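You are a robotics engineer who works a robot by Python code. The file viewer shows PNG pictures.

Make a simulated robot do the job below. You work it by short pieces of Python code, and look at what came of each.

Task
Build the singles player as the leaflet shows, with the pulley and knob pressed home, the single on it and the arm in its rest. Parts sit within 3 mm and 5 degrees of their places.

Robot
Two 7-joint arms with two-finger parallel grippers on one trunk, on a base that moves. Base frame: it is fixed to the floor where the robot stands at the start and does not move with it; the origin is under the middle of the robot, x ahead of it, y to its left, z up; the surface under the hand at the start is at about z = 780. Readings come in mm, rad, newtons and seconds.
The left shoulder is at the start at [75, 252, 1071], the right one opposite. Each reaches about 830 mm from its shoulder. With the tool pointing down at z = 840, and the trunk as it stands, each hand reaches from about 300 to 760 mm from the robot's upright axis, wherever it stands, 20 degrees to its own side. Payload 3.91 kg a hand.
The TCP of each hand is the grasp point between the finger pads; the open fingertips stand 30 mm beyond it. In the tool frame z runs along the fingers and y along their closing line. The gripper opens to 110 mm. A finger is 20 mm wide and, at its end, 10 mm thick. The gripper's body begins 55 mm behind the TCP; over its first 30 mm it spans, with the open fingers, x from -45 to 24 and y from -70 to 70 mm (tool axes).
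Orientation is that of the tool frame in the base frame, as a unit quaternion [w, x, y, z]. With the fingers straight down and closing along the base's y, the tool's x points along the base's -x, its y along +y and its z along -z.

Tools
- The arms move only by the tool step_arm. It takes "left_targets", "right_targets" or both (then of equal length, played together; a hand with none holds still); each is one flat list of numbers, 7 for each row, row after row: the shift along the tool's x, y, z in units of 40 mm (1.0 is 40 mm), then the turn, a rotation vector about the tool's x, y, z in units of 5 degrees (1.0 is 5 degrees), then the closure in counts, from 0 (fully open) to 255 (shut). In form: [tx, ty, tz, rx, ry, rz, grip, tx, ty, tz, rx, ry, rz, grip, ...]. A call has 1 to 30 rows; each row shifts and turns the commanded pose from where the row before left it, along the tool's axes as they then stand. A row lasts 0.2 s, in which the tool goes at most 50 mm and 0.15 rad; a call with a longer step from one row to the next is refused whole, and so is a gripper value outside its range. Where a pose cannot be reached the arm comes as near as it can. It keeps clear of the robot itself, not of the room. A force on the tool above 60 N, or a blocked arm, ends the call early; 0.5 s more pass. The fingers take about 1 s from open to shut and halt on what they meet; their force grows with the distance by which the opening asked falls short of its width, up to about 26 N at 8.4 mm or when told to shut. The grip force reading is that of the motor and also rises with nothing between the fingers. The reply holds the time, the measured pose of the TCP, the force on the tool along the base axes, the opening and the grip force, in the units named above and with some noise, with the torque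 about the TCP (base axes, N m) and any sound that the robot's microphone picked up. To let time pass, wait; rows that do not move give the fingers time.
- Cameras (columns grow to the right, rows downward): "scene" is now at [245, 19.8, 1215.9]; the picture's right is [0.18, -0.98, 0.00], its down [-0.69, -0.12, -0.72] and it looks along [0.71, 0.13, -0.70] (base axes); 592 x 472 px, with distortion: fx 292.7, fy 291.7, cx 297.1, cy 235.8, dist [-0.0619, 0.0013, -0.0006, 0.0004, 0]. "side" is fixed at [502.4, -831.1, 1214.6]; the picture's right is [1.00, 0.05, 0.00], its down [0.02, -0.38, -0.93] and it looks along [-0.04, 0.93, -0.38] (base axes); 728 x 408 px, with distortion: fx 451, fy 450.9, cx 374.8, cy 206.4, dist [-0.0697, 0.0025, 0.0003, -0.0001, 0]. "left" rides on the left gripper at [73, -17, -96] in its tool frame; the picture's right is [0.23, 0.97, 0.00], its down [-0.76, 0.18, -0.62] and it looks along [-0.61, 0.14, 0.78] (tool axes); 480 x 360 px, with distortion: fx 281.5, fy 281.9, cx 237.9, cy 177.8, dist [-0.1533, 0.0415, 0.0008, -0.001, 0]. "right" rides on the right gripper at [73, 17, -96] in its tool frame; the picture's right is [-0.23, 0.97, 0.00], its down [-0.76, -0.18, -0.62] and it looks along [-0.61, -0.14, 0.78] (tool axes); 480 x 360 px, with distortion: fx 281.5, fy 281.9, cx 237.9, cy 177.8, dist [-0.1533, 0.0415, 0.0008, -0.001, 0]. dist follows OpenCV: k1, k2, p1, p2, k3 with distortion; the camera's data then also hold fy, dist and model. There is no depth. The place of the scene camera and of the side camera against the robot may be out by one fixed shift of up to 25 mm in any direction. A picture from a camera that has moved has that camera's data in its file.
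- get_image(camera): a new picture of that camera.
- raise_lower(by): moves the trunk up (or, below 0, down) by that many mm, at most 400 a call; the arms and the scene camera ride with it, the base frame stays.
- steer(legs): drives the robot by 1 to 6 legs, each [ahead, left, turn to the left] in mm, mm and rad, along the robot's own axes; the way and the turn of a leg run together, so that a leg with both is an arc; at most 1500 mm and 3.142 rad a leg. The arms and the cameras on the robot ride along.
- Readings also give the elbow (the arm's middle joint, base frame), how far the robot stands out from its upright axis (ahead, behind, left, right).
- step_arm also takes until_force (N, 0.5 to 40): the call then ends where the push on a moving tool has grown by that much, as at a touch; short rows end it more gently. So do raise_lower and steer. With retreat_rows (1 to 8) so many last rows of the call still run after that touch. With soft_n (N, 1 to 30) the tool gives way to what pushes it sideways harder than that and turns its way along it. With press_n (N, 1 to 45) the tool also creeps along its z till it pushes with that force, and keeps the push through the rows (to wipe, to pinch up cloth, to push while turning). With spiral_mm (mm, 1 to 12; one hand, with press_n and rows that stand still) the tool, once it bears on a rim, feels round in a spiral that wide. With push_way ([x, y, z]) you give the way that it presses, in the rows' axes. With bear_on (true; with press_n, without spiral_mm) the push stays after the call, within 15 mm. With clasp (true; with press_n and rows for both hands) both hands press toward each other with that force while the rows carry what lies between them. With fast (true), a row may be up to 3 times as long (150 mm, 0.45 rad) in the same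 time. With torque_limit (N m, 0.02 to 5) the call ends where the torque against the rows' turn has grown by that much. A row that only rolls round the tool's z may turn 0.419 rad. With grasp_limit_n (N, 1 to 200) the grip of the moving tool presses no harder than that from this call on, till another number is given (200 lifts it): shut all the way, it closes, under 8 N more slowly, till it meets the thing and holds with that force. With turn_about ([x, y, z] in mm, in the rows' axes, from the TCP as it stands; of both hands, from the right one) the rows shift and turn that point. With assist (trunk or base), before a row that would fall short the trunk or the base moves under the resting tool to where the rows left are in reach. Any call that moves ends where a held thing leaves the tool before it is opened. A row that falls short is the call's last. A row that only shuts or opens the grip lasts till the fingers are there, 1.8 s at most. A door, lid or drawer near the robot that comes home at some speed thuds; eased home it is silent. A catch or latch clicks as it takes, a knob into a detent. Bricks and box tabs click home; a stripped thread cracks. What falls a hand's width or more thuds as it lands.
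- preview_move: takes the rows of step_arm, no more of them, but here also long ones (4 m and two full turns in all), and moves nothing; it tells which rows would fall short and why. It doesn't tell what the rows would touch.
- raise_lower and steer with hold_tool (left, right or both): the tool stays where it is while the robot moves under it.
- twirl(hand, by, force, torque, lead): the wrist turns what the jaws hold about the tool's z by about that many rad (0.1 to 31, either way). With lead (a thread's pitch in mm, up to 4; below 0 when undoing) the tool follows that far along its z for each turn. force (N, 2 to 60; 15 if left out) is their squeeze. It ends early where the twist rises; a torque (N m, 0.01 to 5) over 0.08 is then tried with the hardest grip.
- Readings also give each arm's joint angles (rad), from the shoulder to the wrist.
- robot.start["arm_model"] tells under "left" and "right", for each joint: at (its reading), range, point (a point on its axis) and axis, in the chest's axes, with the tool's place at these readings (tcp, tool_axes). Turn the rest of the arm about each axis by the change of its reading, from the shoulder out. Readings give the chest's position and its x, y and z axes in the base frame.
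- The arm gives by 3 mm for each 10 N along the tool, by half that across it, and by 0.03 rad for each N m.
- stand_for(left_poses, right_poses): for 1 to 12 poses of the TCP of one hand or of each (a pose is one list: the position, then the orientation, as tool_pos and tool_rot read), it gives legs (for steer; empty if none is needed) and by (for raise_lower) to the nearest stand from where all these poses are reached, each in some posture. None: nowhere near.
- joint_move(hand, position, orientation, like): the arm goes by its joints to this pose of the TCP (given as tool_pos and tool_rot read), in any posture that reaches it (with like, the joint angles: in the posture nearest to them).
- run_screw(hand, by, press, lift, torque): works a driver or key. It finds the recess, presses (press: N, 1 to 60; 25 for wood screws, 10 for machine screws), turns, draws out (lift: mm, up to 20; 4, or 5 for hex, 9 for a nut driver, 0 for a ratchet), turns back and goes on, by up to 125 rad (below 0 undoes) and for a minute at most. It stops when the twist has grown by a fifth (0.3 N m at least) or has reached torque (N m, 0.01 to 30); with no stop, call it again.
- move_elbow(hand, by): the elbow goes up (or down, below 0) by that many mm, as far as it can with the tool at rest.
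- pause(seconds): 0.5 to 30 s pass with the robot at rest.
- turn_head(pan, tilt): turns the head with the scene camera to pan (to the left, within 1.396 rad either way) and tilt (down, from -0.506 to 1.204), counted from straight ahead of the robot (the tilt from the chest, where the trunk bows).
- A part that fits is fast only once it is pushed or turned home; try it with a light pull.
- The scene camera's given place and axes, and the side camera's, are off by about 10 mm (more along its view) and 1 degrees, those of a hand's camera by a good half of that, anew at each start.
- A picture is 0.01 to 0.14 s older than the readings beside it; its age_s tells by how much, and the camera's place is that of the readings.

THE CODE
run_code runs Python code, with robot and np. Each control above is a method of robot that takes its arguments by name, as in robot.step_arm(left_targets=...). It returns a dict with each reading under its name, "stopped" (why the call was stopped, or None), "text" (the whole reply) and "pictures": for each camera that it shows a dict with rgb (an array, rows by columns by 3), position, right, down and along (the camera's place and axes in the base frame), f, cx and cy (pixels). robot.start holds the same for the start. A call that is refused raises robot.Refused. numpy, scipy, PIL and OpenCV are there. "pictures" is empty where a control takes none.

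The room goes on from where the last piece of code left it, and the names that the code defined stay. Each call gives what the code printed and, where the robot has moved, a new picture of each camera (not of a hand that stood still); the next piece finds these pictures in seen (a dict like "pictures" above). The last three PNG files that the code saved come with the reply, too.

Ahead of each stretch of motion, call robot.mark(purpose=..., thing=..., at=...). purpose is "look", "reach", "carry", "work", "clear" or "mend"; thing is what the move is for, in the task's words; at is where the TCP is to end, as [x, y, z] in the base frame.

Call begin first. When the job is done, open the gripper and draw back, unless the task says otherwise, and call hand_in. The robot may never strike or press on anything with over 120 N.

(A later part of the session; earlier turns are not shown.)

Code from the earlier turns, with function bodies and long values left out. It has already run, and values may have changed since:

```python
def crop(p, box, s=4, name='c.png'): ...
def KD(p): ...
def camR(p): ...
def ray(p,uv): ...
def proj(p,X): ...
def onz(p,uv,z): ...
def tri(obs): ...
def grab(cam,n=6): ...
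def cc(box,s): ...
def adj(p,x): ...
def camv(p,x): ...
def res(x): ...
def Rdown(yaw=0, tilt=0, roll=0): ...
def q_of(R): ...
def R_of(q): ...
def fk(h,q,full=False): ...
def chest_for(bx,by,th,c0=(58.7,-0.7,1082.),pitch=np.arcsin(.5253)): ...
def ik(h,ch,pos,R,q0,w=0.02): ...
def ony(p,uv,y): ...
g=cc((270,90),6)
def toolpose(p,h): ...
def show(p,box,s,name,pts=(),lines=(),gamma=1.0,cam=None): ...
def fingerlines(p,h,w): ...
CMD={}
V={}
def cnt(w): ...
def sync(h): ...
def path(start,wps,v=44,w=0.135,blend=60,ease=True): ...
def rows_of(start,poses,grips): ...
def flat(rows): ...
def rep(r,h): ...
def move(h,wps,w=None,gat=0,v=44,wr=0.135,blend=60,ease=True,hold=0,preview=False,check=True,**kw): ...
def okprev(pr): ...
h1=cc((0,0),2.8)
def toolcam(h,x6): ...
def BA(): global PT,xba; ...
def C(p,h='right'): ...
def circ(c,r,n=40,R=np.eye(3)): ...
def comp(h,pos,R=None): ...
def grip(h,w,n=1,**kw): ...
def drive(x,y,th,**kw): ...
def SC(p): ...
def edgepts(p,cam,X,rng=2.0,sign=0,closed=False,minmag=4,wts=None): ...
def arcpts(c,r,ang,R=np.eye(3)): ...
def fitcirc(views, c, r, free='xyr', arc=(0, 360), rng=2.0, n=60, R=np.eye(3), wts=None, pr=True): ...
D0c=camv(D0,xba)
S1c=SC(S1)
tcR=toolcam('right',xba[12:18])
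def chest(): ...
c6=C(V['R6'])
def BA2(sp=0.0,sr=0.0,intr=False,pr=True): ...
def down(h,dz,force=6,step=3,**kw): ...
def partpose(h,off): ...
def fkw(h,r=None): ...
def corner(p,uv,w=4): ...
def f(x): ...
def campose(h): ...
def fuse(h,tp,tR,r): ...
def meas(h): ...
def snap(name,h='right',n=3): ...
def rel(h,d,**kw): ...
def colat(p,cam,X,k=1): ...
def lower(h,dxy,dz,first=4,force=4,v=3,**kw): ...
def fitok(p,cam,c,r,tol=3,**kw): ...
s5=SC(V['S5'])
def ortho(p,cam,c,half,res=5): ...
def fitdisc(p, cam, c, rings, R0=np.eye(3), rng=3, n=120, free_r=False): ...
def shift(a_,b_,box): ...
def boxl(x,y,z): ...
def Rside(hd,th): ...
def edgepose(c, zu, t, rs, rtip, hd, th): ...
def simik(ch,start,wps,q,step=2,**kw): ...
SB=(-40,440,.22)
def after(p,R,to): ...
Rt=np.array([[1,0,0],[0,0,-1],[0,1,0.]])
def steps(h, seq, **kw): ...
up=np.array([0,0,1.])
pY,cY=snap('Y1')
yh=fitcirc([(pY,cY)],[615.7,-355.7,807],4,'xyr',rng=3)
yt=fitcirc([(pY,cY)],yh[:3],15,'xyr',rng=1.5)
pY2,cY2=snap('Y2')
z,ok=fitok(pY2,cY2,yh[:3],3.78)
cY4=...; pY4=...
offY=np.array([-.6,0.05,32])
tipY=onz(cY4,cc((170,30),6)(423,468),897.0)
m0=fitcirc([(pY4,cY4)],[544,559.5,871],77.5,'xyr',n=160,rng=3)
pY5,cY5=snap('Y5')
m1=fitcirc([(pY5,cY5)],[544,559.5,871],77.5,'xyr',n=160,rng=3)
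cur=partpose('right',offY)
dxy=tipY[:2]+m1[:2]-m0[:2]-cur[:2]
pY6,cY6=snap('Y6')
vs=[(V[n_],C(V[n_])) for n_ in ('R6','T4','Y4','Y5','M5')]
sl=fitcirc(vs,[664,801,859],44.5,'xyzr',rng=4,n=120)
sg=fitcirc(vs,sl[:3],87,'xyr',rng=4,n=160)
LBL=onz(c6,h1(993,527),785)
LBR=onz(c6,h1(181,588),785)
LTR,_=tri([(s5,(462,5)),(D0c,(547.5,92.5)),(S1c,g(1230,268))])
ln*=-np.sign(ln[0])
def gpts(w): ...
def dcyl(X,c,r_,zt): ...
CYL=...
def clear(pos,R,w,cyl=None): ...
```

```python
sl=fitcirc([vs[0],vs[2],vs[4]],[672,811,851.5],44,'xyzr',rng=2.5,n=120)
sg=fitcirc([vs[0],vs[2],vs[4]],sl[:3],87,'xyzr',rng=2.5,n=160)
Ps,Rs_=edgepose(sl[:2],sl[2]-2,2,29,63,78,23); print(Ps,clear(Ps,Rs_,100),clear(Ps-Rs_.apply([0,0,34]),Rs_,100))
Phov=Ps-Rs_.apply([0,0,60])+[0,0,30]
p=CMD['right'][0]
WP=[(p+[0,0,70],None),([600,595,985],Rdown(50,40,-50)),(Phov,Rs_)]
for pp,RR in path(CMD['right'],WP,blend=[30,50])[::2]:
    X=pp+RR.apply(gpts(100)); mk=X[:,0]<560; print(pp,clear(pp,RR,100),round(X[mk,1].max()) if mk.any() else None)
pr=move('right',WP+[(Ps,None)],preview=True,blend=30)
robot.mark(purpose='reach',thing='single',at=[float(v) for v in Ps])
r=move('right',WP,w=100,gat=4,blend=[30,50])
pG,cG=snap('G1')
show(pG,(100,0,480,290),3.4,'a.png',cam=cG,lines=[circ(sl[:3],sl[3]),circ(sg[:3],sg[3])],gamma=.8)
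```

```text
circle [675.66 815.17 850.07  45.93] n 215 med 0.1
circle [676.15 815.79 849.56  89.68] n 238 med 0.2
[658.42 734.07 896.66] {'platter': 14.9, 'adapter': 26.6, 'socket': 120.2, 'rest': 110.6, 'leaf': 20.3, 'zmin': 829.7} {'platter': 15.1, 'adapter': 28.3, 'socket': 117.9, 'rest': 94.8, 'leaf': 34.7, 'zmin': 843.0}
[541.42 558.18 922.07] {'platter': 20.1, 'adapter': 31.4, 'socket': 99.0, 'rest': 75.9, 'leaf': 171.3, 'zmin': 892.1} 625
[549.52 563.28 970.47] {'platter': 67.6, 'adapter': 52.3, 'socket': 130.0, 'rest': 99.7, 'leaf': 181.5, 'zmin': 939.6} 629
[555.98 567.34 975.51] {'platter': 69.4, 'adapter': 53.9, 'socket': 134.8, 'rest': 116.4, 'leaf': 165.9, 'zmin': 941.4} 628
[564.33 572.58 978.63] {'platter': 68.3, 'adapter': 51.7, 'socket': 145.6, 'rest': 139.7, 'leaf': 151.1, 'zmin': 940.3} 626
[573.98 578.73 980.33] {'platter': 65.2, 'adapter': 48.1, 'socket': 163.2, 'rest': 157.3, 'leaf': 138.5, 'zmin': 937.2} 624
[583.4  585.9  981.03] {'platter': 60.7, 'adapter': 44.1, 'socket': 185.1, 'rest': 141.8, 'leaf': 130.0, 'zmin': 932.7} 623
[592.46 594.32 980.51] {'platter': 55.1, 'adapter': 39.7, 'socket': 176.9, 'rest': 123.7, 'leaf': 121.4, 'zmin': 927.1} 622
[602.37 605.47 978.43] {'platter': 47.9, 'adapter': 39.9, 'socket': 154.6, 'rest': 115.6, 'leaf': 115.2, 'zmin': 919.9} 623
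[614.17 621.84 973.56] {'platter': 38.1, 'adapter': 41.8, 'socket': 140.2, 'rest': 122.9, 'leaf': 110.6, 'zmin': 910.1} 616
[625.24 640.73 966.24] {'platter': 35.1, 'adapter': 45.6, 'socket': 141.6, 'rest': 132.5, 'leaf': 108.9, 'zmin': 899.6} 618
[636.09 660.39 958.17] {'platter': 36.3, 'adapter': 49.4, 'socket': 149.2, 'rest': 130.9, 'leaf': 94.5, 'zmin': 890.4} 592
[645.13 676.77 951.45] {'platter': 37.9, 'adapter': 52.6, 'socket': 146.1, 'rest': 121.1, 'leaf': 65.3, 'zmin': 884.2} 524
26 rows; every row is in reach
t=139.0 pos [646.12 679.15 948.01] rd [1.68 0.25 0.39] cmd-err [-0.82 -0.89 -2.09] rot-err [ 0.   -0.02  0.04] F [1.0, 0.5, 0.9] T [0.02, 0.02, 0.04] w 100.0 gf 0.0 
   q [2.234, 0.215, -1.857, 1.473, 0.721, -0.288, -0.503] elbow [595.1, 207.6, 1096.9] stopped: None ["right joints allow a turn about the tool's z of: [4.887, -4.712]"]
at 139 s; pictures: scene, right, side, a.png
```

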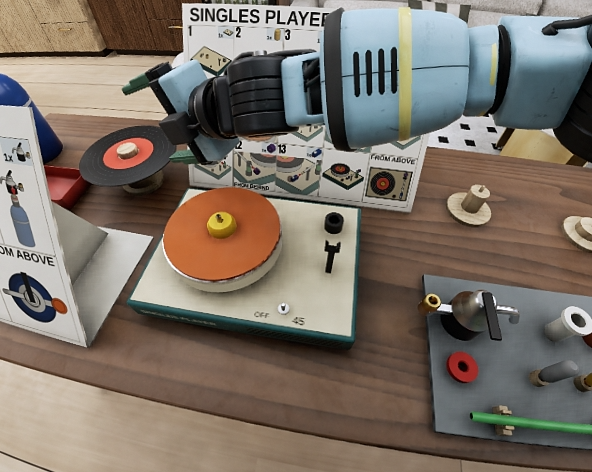

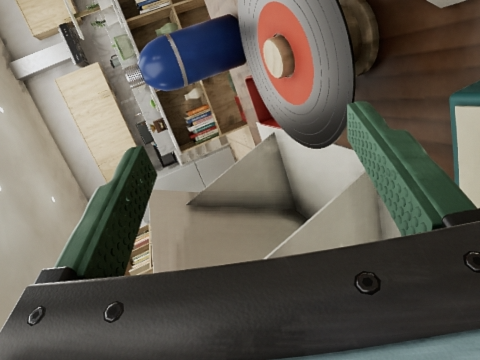

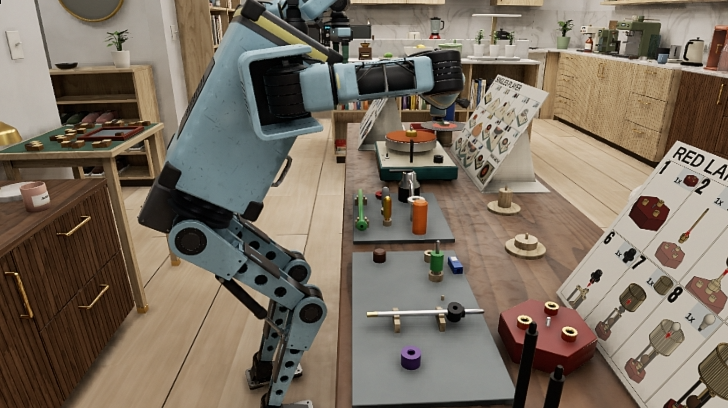

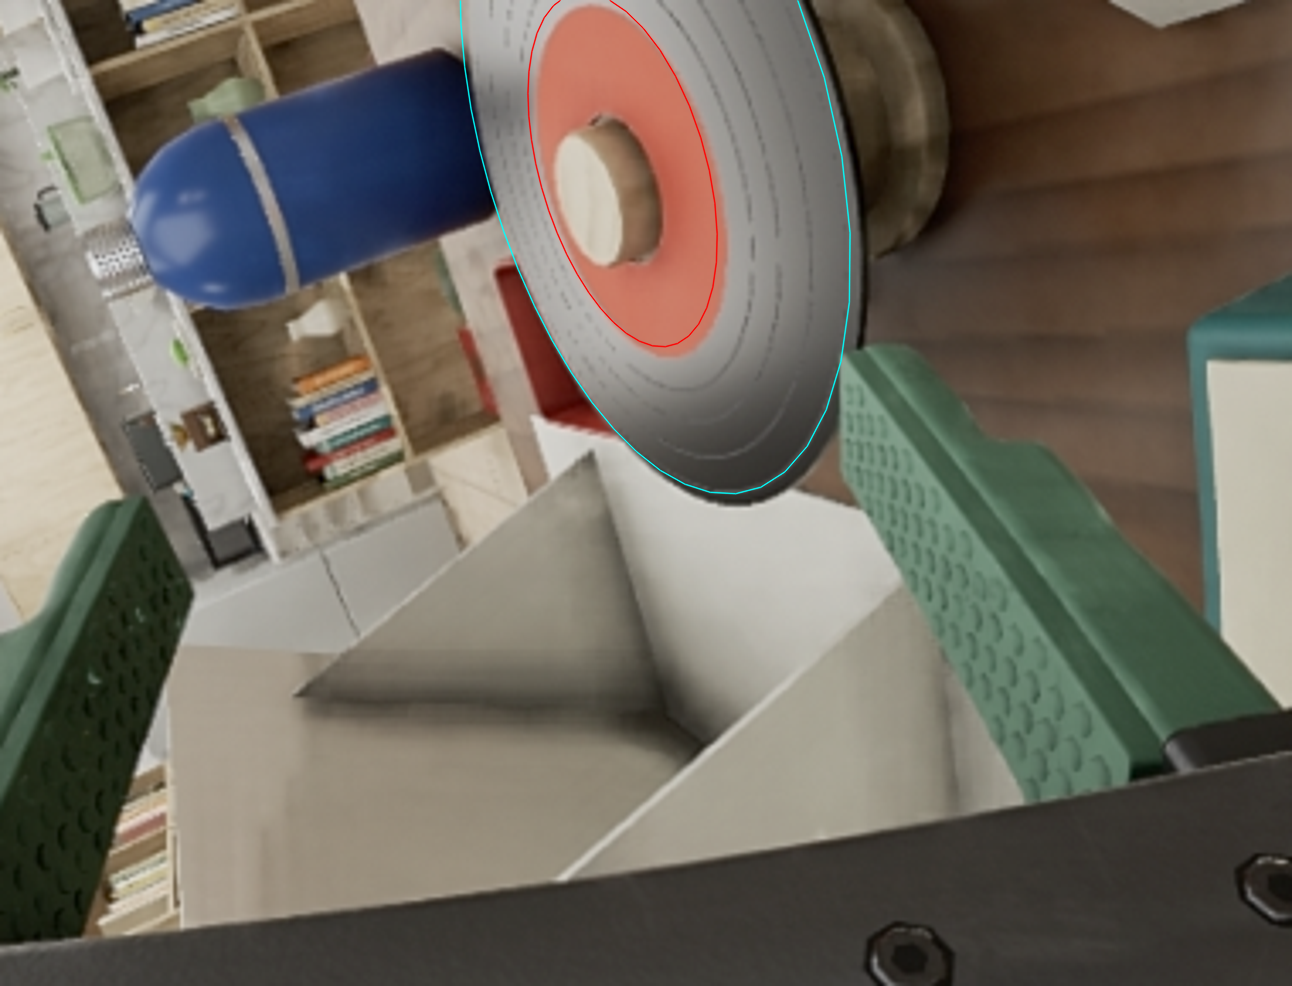

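```python
l1_=fitcirc([(pG,cG)],[674,810,850],45.5,'xyr',rng=4,n=120)
l2_=fitcirc([(pG,cG),vs[0],vs[2],vs[4]],l1_[:3],l1_[3],'xyzr',rng=3,n=120)
l3_=fitcirc([(pG,cG)],l1_[:3],45.0,'xyz',rng=3,n=120)
g1_=fitcirc([(pG,cG)],l3_[:3],87.5,'r',rng=3,n=160,arc=(80,280))
g2_=fitcirc([(pG,cG)],l3_[:3]-[0,0,2],g1_[3],'z',rng=1.5,n=60,arc=(-25,25))
Ps,Rs_=edgepose(l3_[:2],l3_[2]-2,2,29,63,78,23); pre=Ps-Rs_.apply([0,0,30]); print(Ps,clear(Ps,Rs_,100),clear(pre,Rs_,100))
r=move('right',[comp('right',pre+[-1,-4,14],Rs_),comp('right',pre,Rs_)],v=12,blend=10)
pG,cG=snap('G2')
l4_=fitcirc([(pG,cG)],l3_[:3],45.0,'xyz',rng=4,n=120)
show(pG,(160,0,480,290),4,'a.png',cam=cG,lines=[circ(l4_[:3],45),circ(l4_[:3],g1_[3])],gamma=.7)
```

```text
circle [672.51 811.78 850.    45.4 ] n 113 med 0.1
circle [672.64 810.51 850.71  45.11] n 259 med 0.11
circle [672.75 809.72 851.08  45.  ] n 113 med 0.1
circle [672.75 809.72 851.08  87.86] n 117 med 0.1
circle [672.75 809.72 849.35  87.86] n 37 med 0.09
[655.51 728.62 897.67] {'platter': 13.3, 'adapter': 24.1, 'socket': 117.8, 'rest': 106.2, 'leaf': 23.7, 'zmin': 830.7} {'platter': 13.1, 'adapter': 27.1, 'socket': 116.5, 'rest': 93.0, 'leaf': 36.5, 'zmin': 842.4}
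t=140.7 pos [649.82 701.69 908.18] rd [ 0.78 -0.49  0.02] cmd-err [-0.77 -0.81 -3.3 ] rot-err [ 0.02 -0.02  0.06] F [-0.1, 0.3, 0.1] T [0.02, -0.02, -0.01] w 100.0 gf 0.1 
   q [2.136, 0.138, -1.852, 1.339, 0.668, -0.248, -0.518] elbow [590.2, 234.6, 1064.3] stopped: None ["right joints allow a turn about the tool's z of: [4.538, -4.712]"]
circle [672.49 808.55 850.6   45.  ] n 118 med 0.1
at 141 s; pictures: scene, right, side, a.png
```

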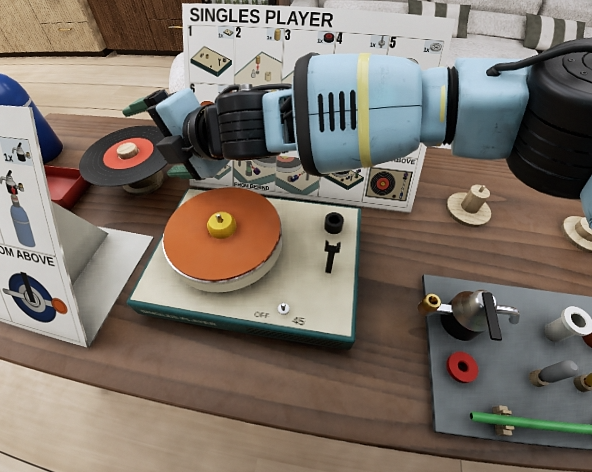

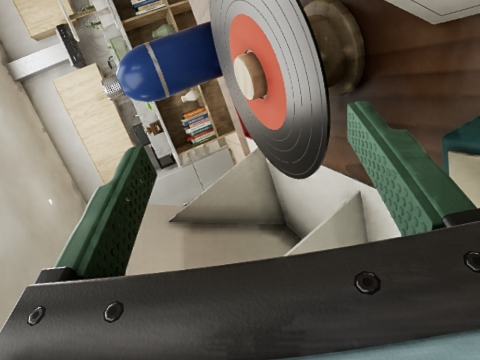

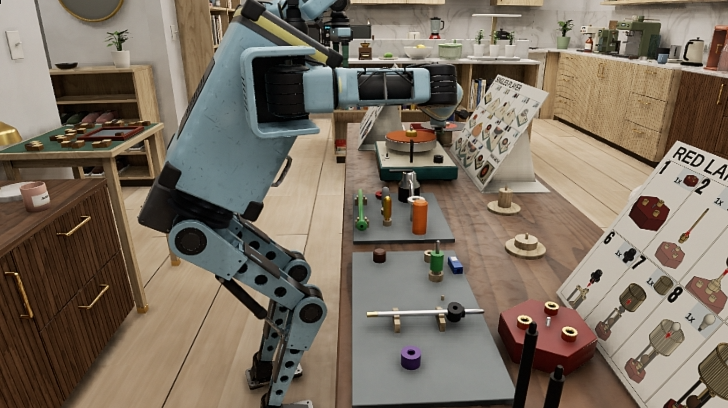

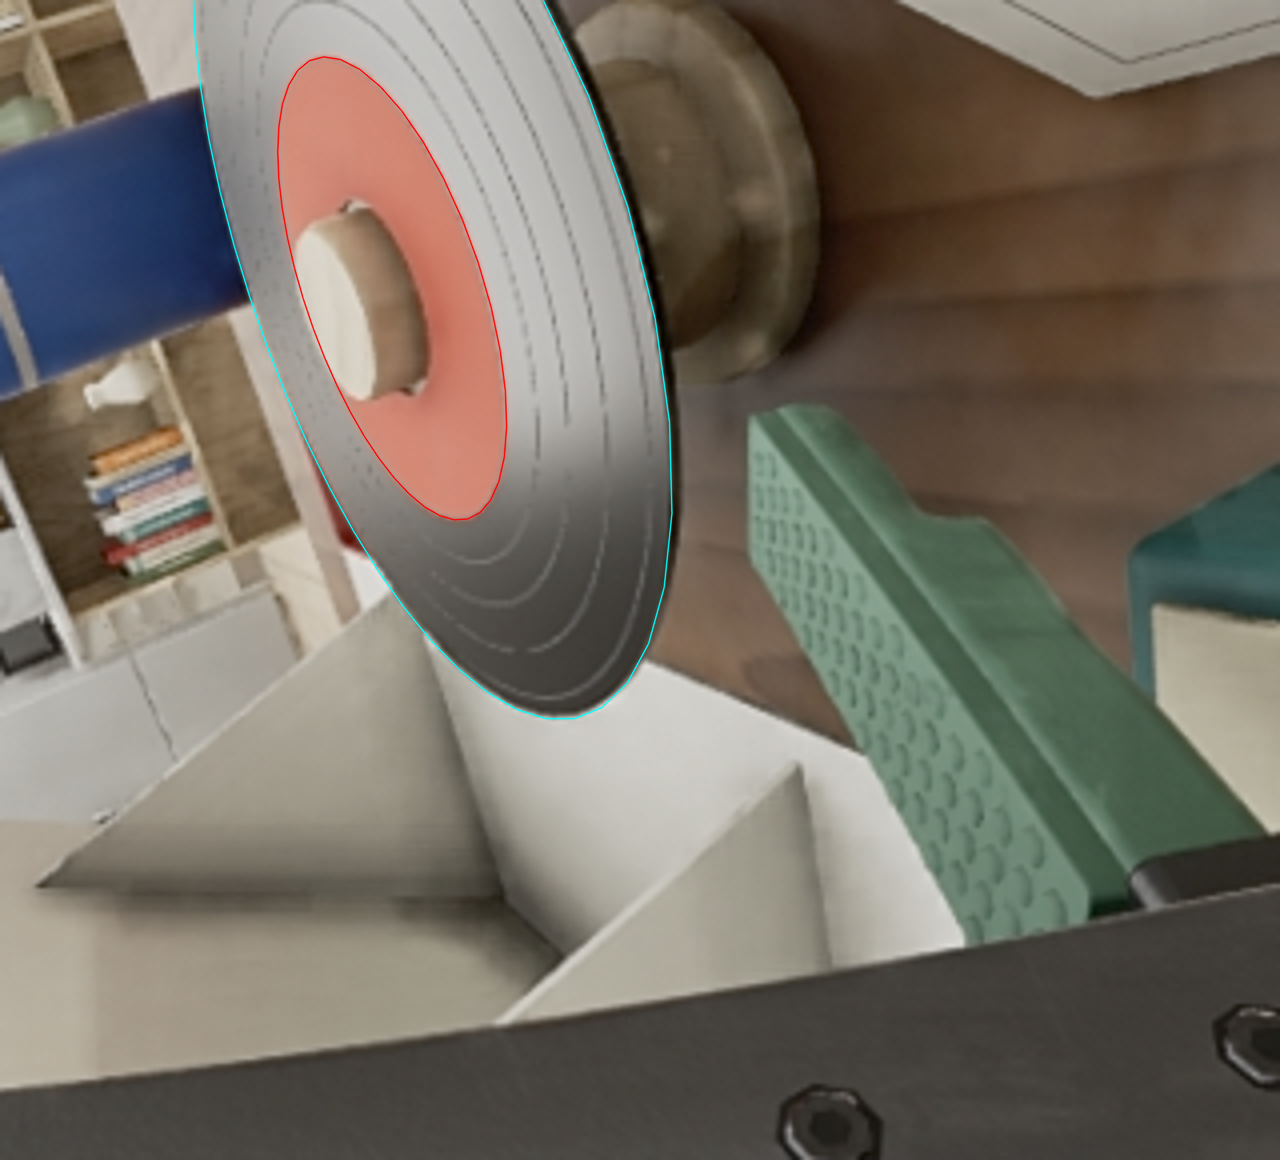

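```python
Ps,Rs_=edgepose(l4_[:2],l4_[2]-1.8,1.8,29,61,78,23); Ps=Ps+[0,0,1]
r=move('right',[comp('right',Ps,Rs_)],v=5,ease=False,until_force=5)
pG,cG=snap('G3'); l5_=fitcirc([(pG,cG)],l4_[:3],45.0,'xyz',rng=4,n=120)
if not r['stopped'] and np.linalg.norm(l5_[:3]-l4_[:3])<4:
    r=steps('right',[([0,0,0],w_) for w_ in (88,74,60,46,32,18,6,0)])
pG,cG=snap('G4'); show(pG,(160,0,480,290),4,'a.png',gamma=.6)
s,sc=snap('S15','scene',6); show(s,(50,90,230,220),7,'b.png',gamma=.7)
```

```text
t=142.6 pos [657.2  730.73 900.07] rd [-0.1   0.07  0.83] cmd-err [ 0.8   0.7  -0.75] rot-err [ 0.1  -0.01  0.03] F [0.1, -0.4, 0.5] T [0.02, 0.01, 0.01] w 100.0 gf 0.3 
   q [2.149, 0.023, -1.925, 1.166, 0.744, -0.162, -0.525] elbow [571.9, 269.8, 1065.1] stopped: None ["right joints allow a turn about the tool's z of: [4.538, -3.84]"]
circle [672.98 808.41 852.63  45.  ] n 116 med 0.1
t=145.5 pos [657.28 730.7  899.81] rd [-0.08  0.    0.69] cmd-err [ 0.89  0.68 -1.  ] rot-err [0.08 0.02 0.01] F [0.6, -0.6, 0.6] T [-0.02, 0.03, 0.0] w 1.5 gf 26.1 
   q [2.149, 0.023, -1.925, 1.166, 0.745, -0.162, -0.525] elbow [571.9, 269.8, 1065.1] stopped: None ["right joints allow a turn about the tool's z of: [4.538, -3.84]"]
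at 146 s; pictures: scene, right, side, a.png, b.png
```

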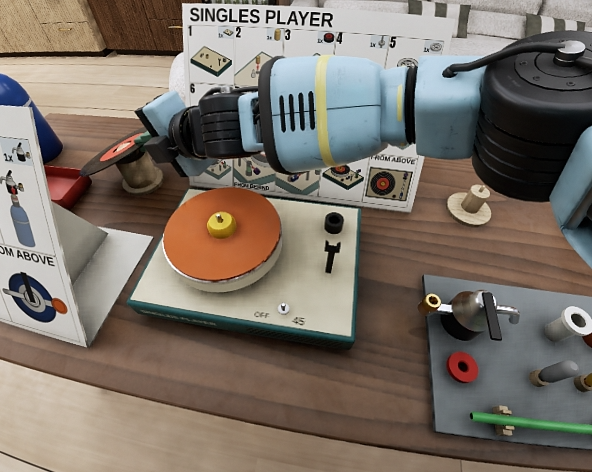

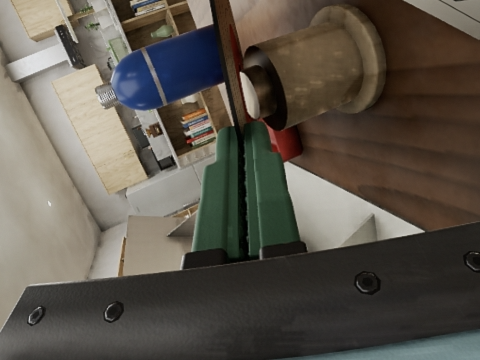

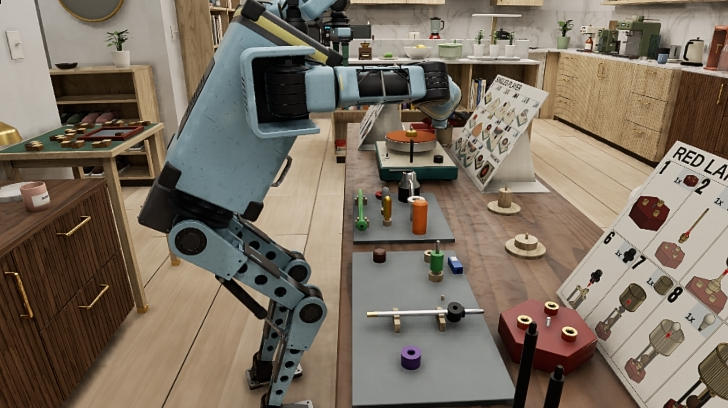

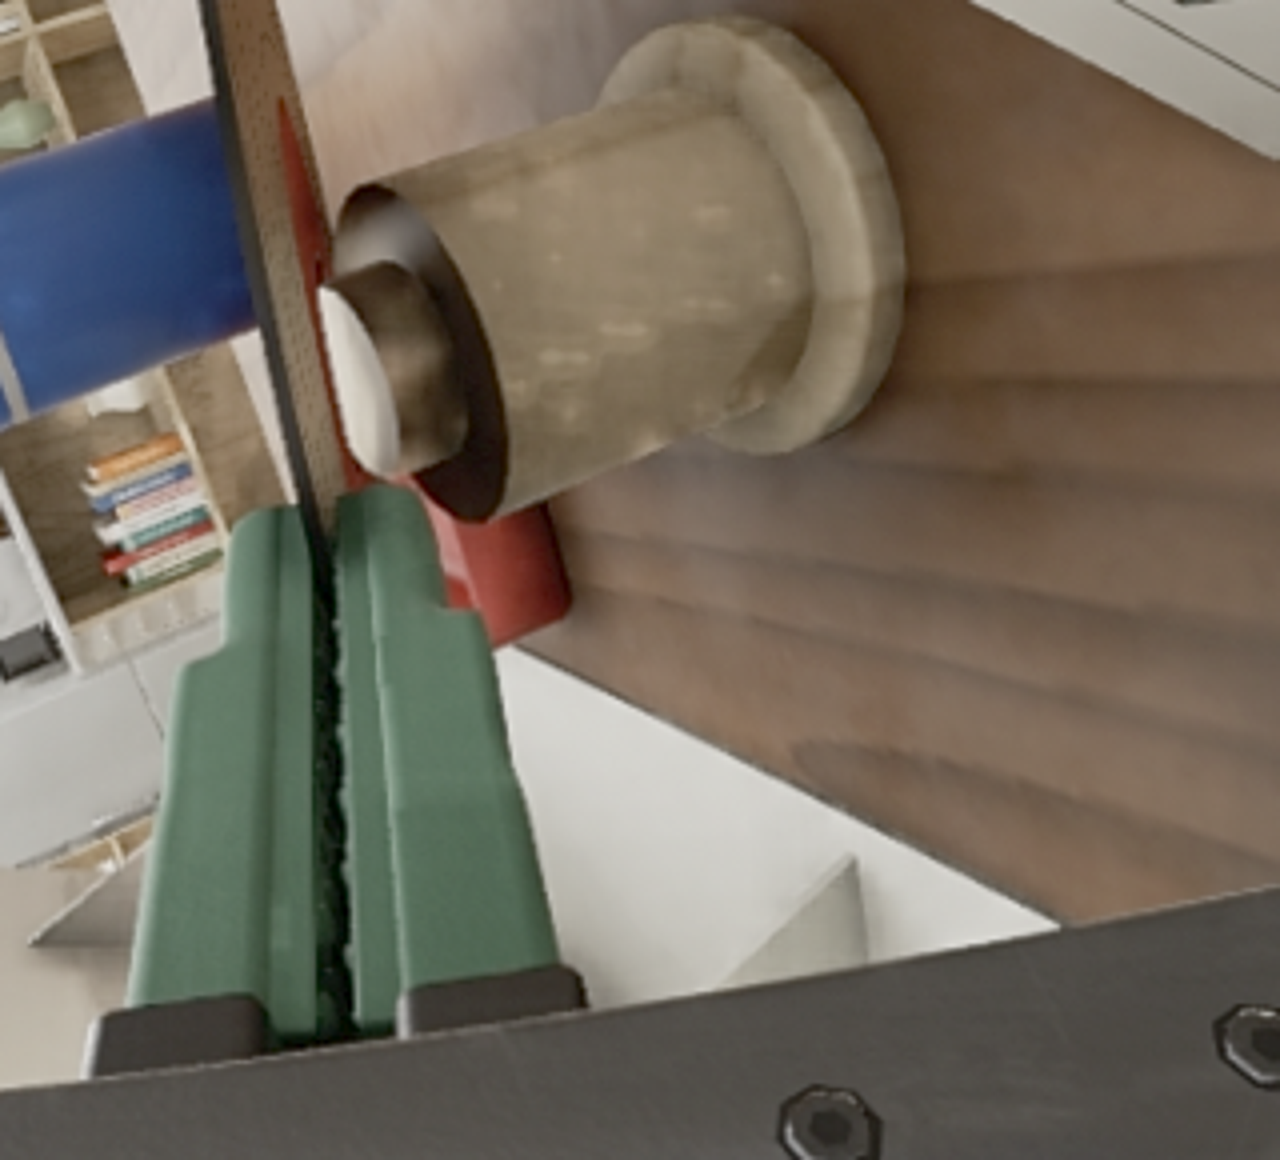

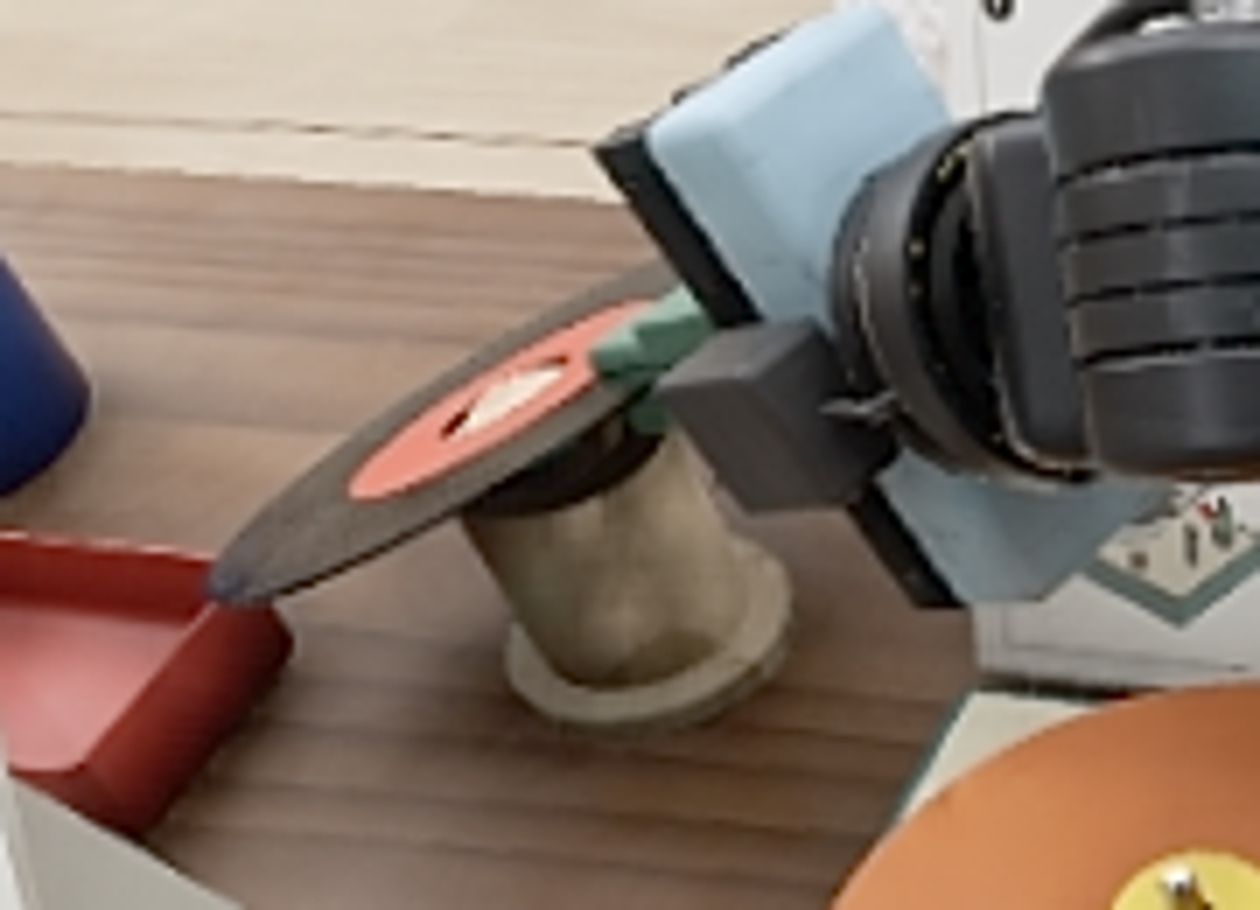

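```python
offG=np.array([0,0,96.]); Rp=Rside(26,4); Ph=np.array([544,559.3,915])-Rp.apply(offG)
robot.mark(purpose='carry',thing='single',at=[float(v) for v in Ph-[0,0,33]])
p=CMD['right'][0]
r=move('right',[(p+[0,0,85],None),([625,600,995],Rside(70,12)),([600,495,990],Rside(55,9))],blend=[40,50],v=36)
pG,cG=snap('G5'); s,sc=snap('S16','scene',6)
r=drive(*SB)
r=move('right',[(Ph+[2,0,45],Rside(28,5)),(Ph,Rp)],blend=20,v=30)
pG,cG=snap('G6'); s,sc=snap('S17','scene',8); d_,dc=snap('D10','side',8)
tp,tR=pG['tool']; Rmat=tR.as_matrix()@Rt; mc=tp+tR.apply(offG); print(mc)
show(pG,(200,0,380,200),6,'a.png',cam=cG,lines=[circ([544,559.3,871],77.5),circ(mc+[0,0,-.9],45,R=Rmat)],gamma=.6)
show(s,(180,95,340,235),7,'b.png',cam=sc,lines=[circ(mc+[0,0,.9],45,R=Rmat),circ(mc+[0,0,.9],87.8,R=Rmat)])
crop(d_,(374,112,450,160),16,'c.png')
```

```text
t=148.1 pos [600.54 495.22 987.7 ] rd [ 0.46 -0.12  0.7 ] cmd-err [ 0.54  0.22 -2.3 ] rot-err [0.19 0.13 0.18] F [0.8, 0.3, -1.2] T [-0.01, -0.03, 0.02] w 1.1 gf 25.4 
   q [1.871, 0.689, -1.491, 2.306, 0.019, -1.054, -0.166] elbow [595.5, 49.7, 1002.1] stopped: None ["right joints allow a turn about the tool's z of: [4.014, -4.014]"]
base [-40.3, 441.2, 0.212] None L [ 241.    938.02 1084.33]
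t=150.2 pos [476.34 511.7  987.44] rd [-0.14 -0.4   0.56] cmd-err [0. 0. 0.] rot-err [0. 0. 0.] F [0.7, 0.4, 0.0] T [-0.04, 0.02, 0.02] w 1.1 gf 25.5 
   q [1.871, 0.688, -1.491, 2.304, 0.019, -1.054, -0.166] elbow [384.1, 76.3, 1002.3] stopped: None []
t=152.3 pos [459.41 517.28 922.74] rd [ 0.89 -0.18  0.56] cmd-err [ 1.48 -0.04  1.04] rot-err [0.11 0.17 0.19] F [0.0, -0.5, -0.8] T [-0.02, 0.04, 0.01] w 1.1 gf 26.3 
   q [1.669, 0.476, -1.611, 2.238, -0.398, -1.511, -0.056] elbow [384.7, 138.7, 933.5] stopped: None ["right joints allow a turn about the tool's z of: [4.014, -4.189]"]
[545.32 559.56 915.87]
at 152 s; pictures: scene, right, left, side, a.png, b.png, c.png
```

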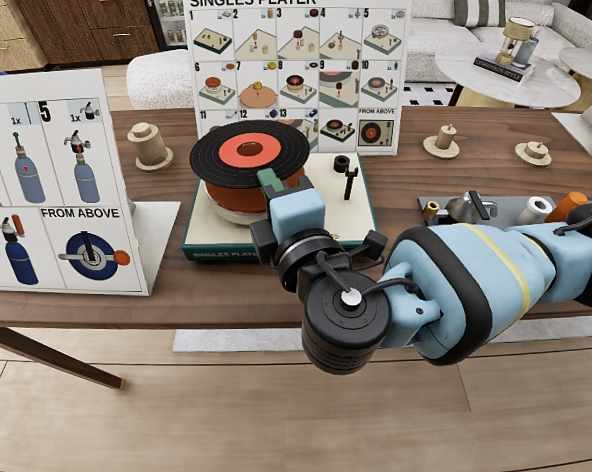

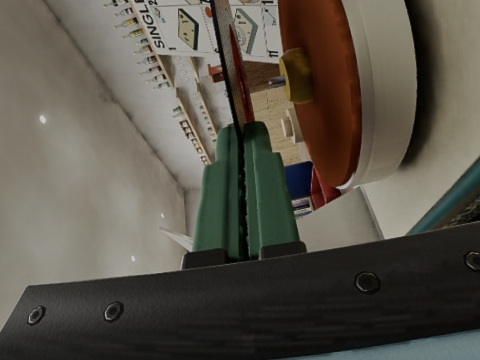

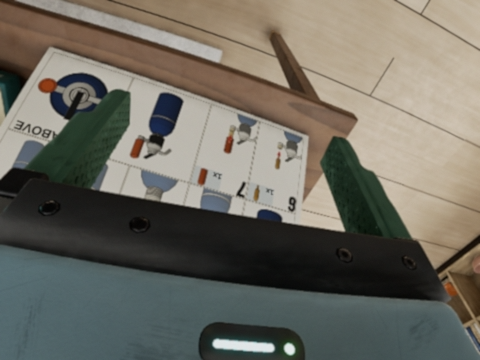

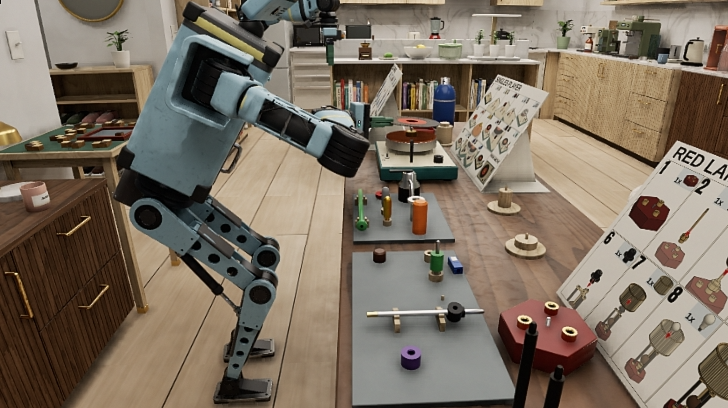

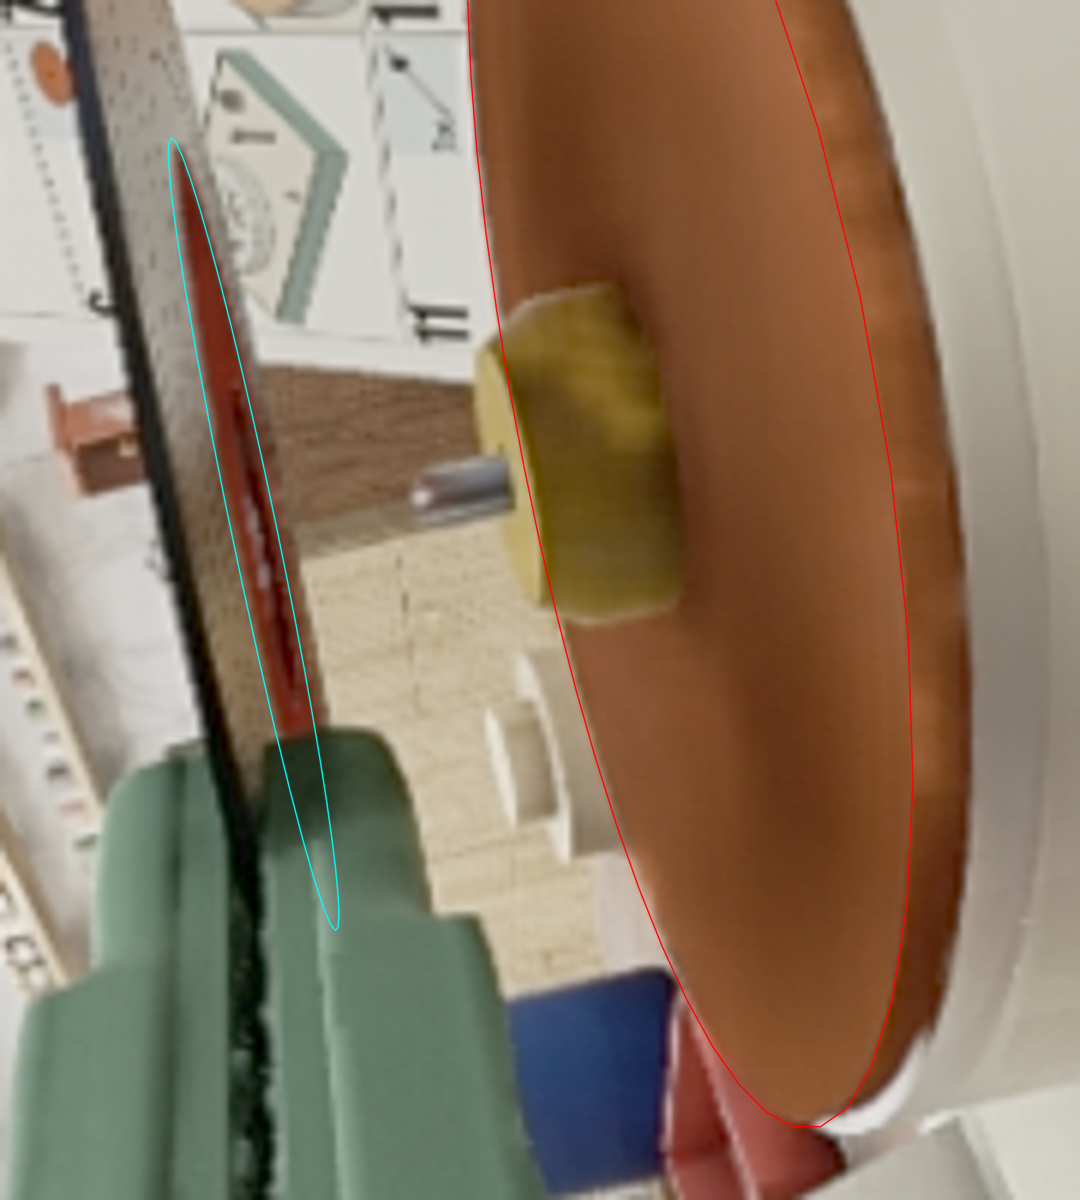

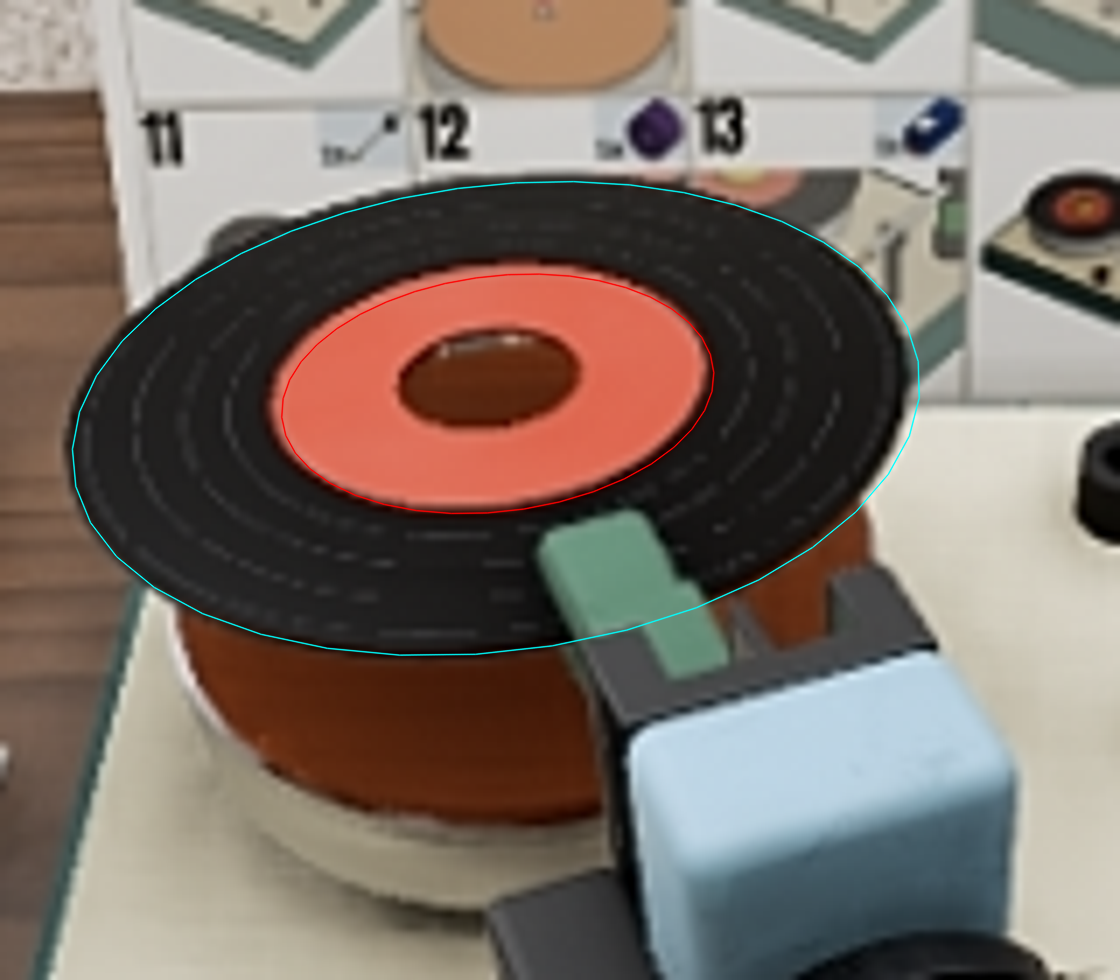

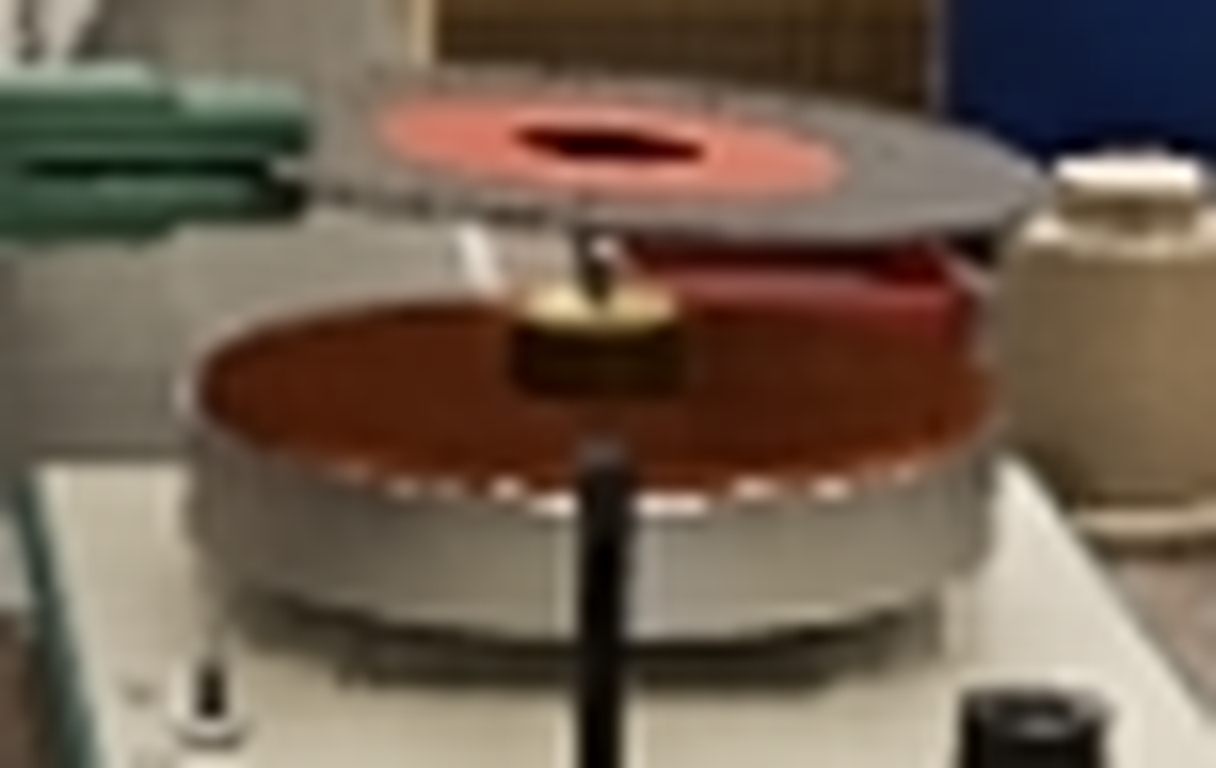

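```python
goal=mc[:2]+[-.6,-2.8]
r=robot.move_elbow(hand='right',by=80); rep(r,'right')
cur=partpose('right',offG); print(cur)
r=lower('right',goal-cur[:2],cur[2]-881.5,first=10,force=4,v=3)
pG,cG=snap('G7'); s,sc=snap('S18','scene',6); print(partpose('right',offG))
show(pG,(200,0,380,200),5,'a.png',gamma=.6); show(s,(180,95,340,235),7,'b.png')
```

```text
t=153.5 pos [459.19 517.2  922.03] rd [ 1.01 -0.1   0.77] cmd-err [ 1.26 -0.12  0.33] rot-err [0.11 0.18 0.28] F [0.9, 0.2, -0.2] T [0.02, -0.01, 0.01] w 1.1 gf 25.9 
   q [1.986, 0.421, -1.915, 2.241, -0.274, -1.614, 0.236] elbow [411.3, 160.7, 1014.6] stopped: None []
[545.03 559.62 915.13]
t=156.3 pos [458.12 514.17 888.51] rd [0.18 0.53 0.09] cmd-err [ 0.5  -0.29  0.44] rot-err [0.06 0.18 0.29] F [-0.2, -0.3, -0.4] T [-0.01, 0.05, 0.0] w 1.1 gf 26.0 
   q [1.918, 0.421, -1.958, 2.192, -0.361, -1.597, 0.264] elbow [407.1, 159.5, 990.4] stopped: None ["right joints allow a turn about the tool's z of: [4.189, -4.014]"]
[543.95 556.59 881.58]
at 156 s; pictures: scene, right, side, a.png, b.png
```

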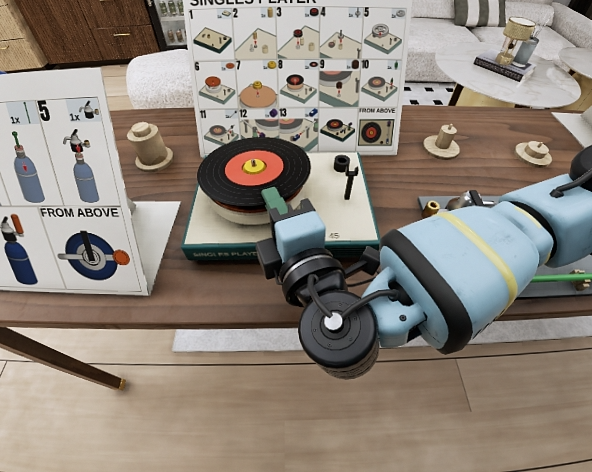

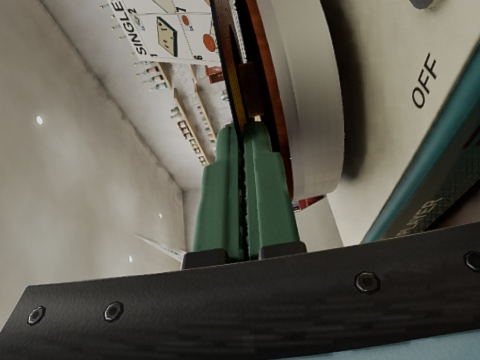

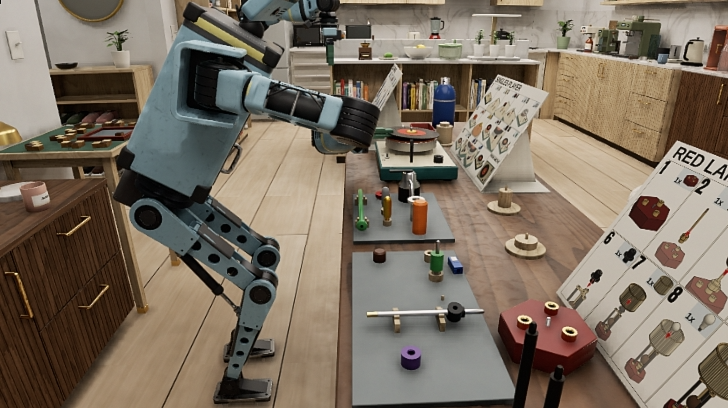

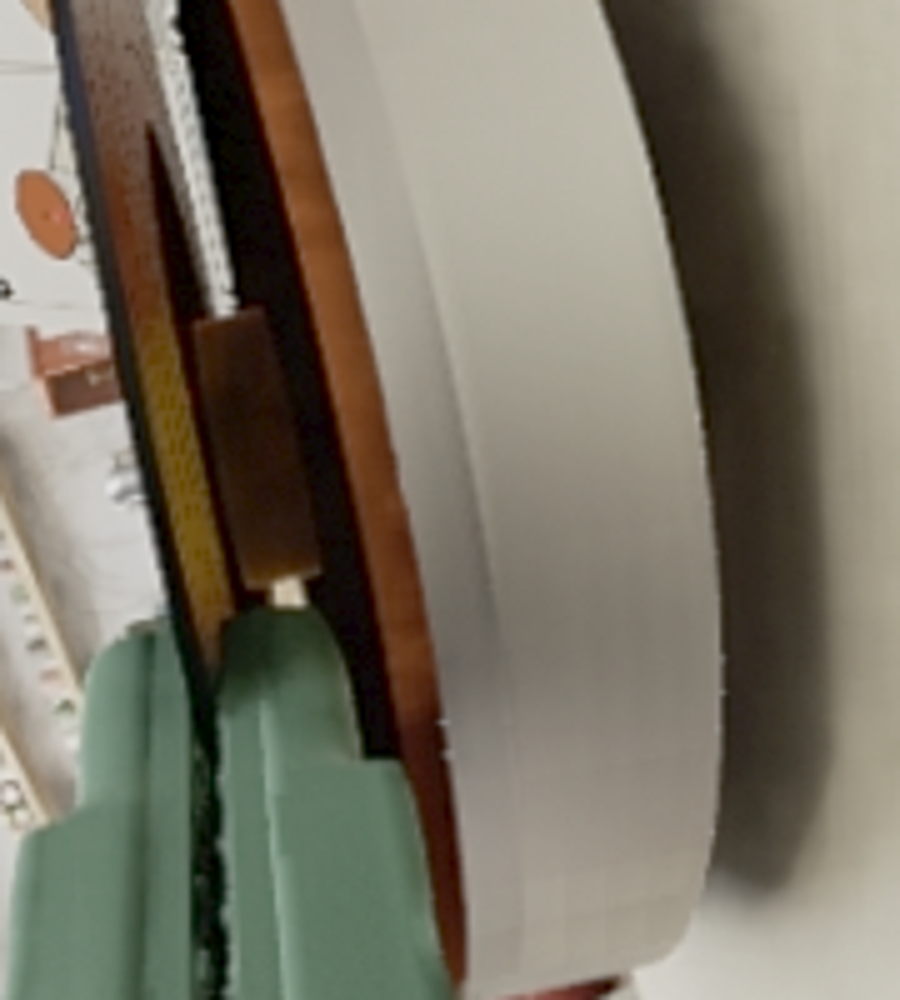

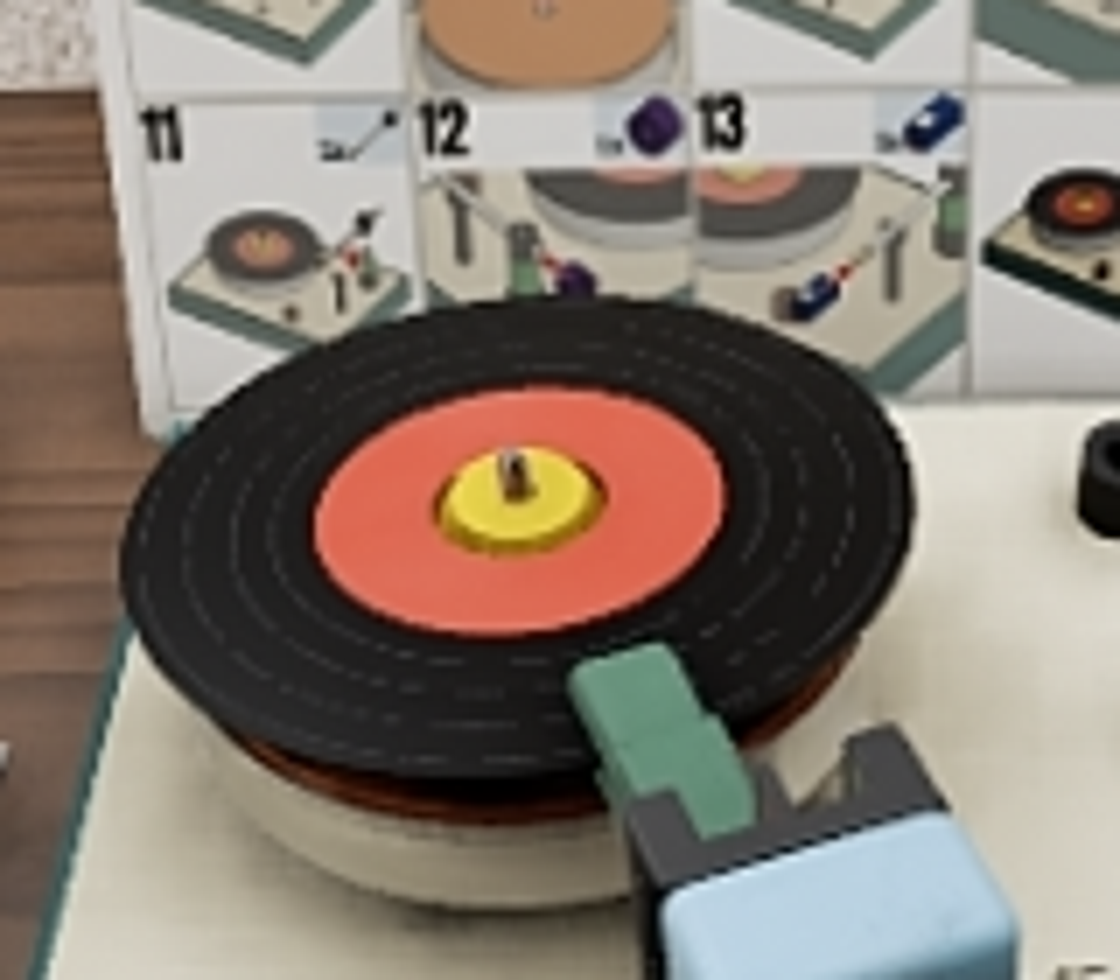

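```python
fw=np.array([np.cos(np.radians(26)),np.sin(np.radians(26)),0])
robot.mark(purpose='clear',thing='single',at=[422,497,892])
r=steps('right',[(2.5*up,0),(3.5*up,13),(3.5*up,13)]+[(-d_*fw+z_*up,13) for d_,z_ in ((4,3.5),(9,3.5),(14,2.5),(19,0),(24,0),(31,0),(40,2))])
s,sc=snap('S19','scene',4); show(s,(180,95,340,235),7,'b.png')
pG,cG=snap('G8'); show(pG,(200,0,420,220),5,'a.png',gamma=.6)
```

```text
t=158.7 pos [422.09 495.82 890.98] rd [ 0.41 -0.12  0.22] cmd-err [ 0.43 -1.11  0.92] rot-err [ 0.05  0.14 -0.21] F [-0.6, 0.4, 0.0] T [-0.01, -0.01, 0.0] w 13.2 gf 0.2 
   q [1.892, 0.426, -1.99, 2.311, -0.407, -1.726, 0.234] elbow [402.9, 157.3, 985.3] stopped: None ["right joints allow a turn about the tool's z of: [4.189, -4.014]"]
at 159 s; pictures: scene, right, side, b.png, a.png
```

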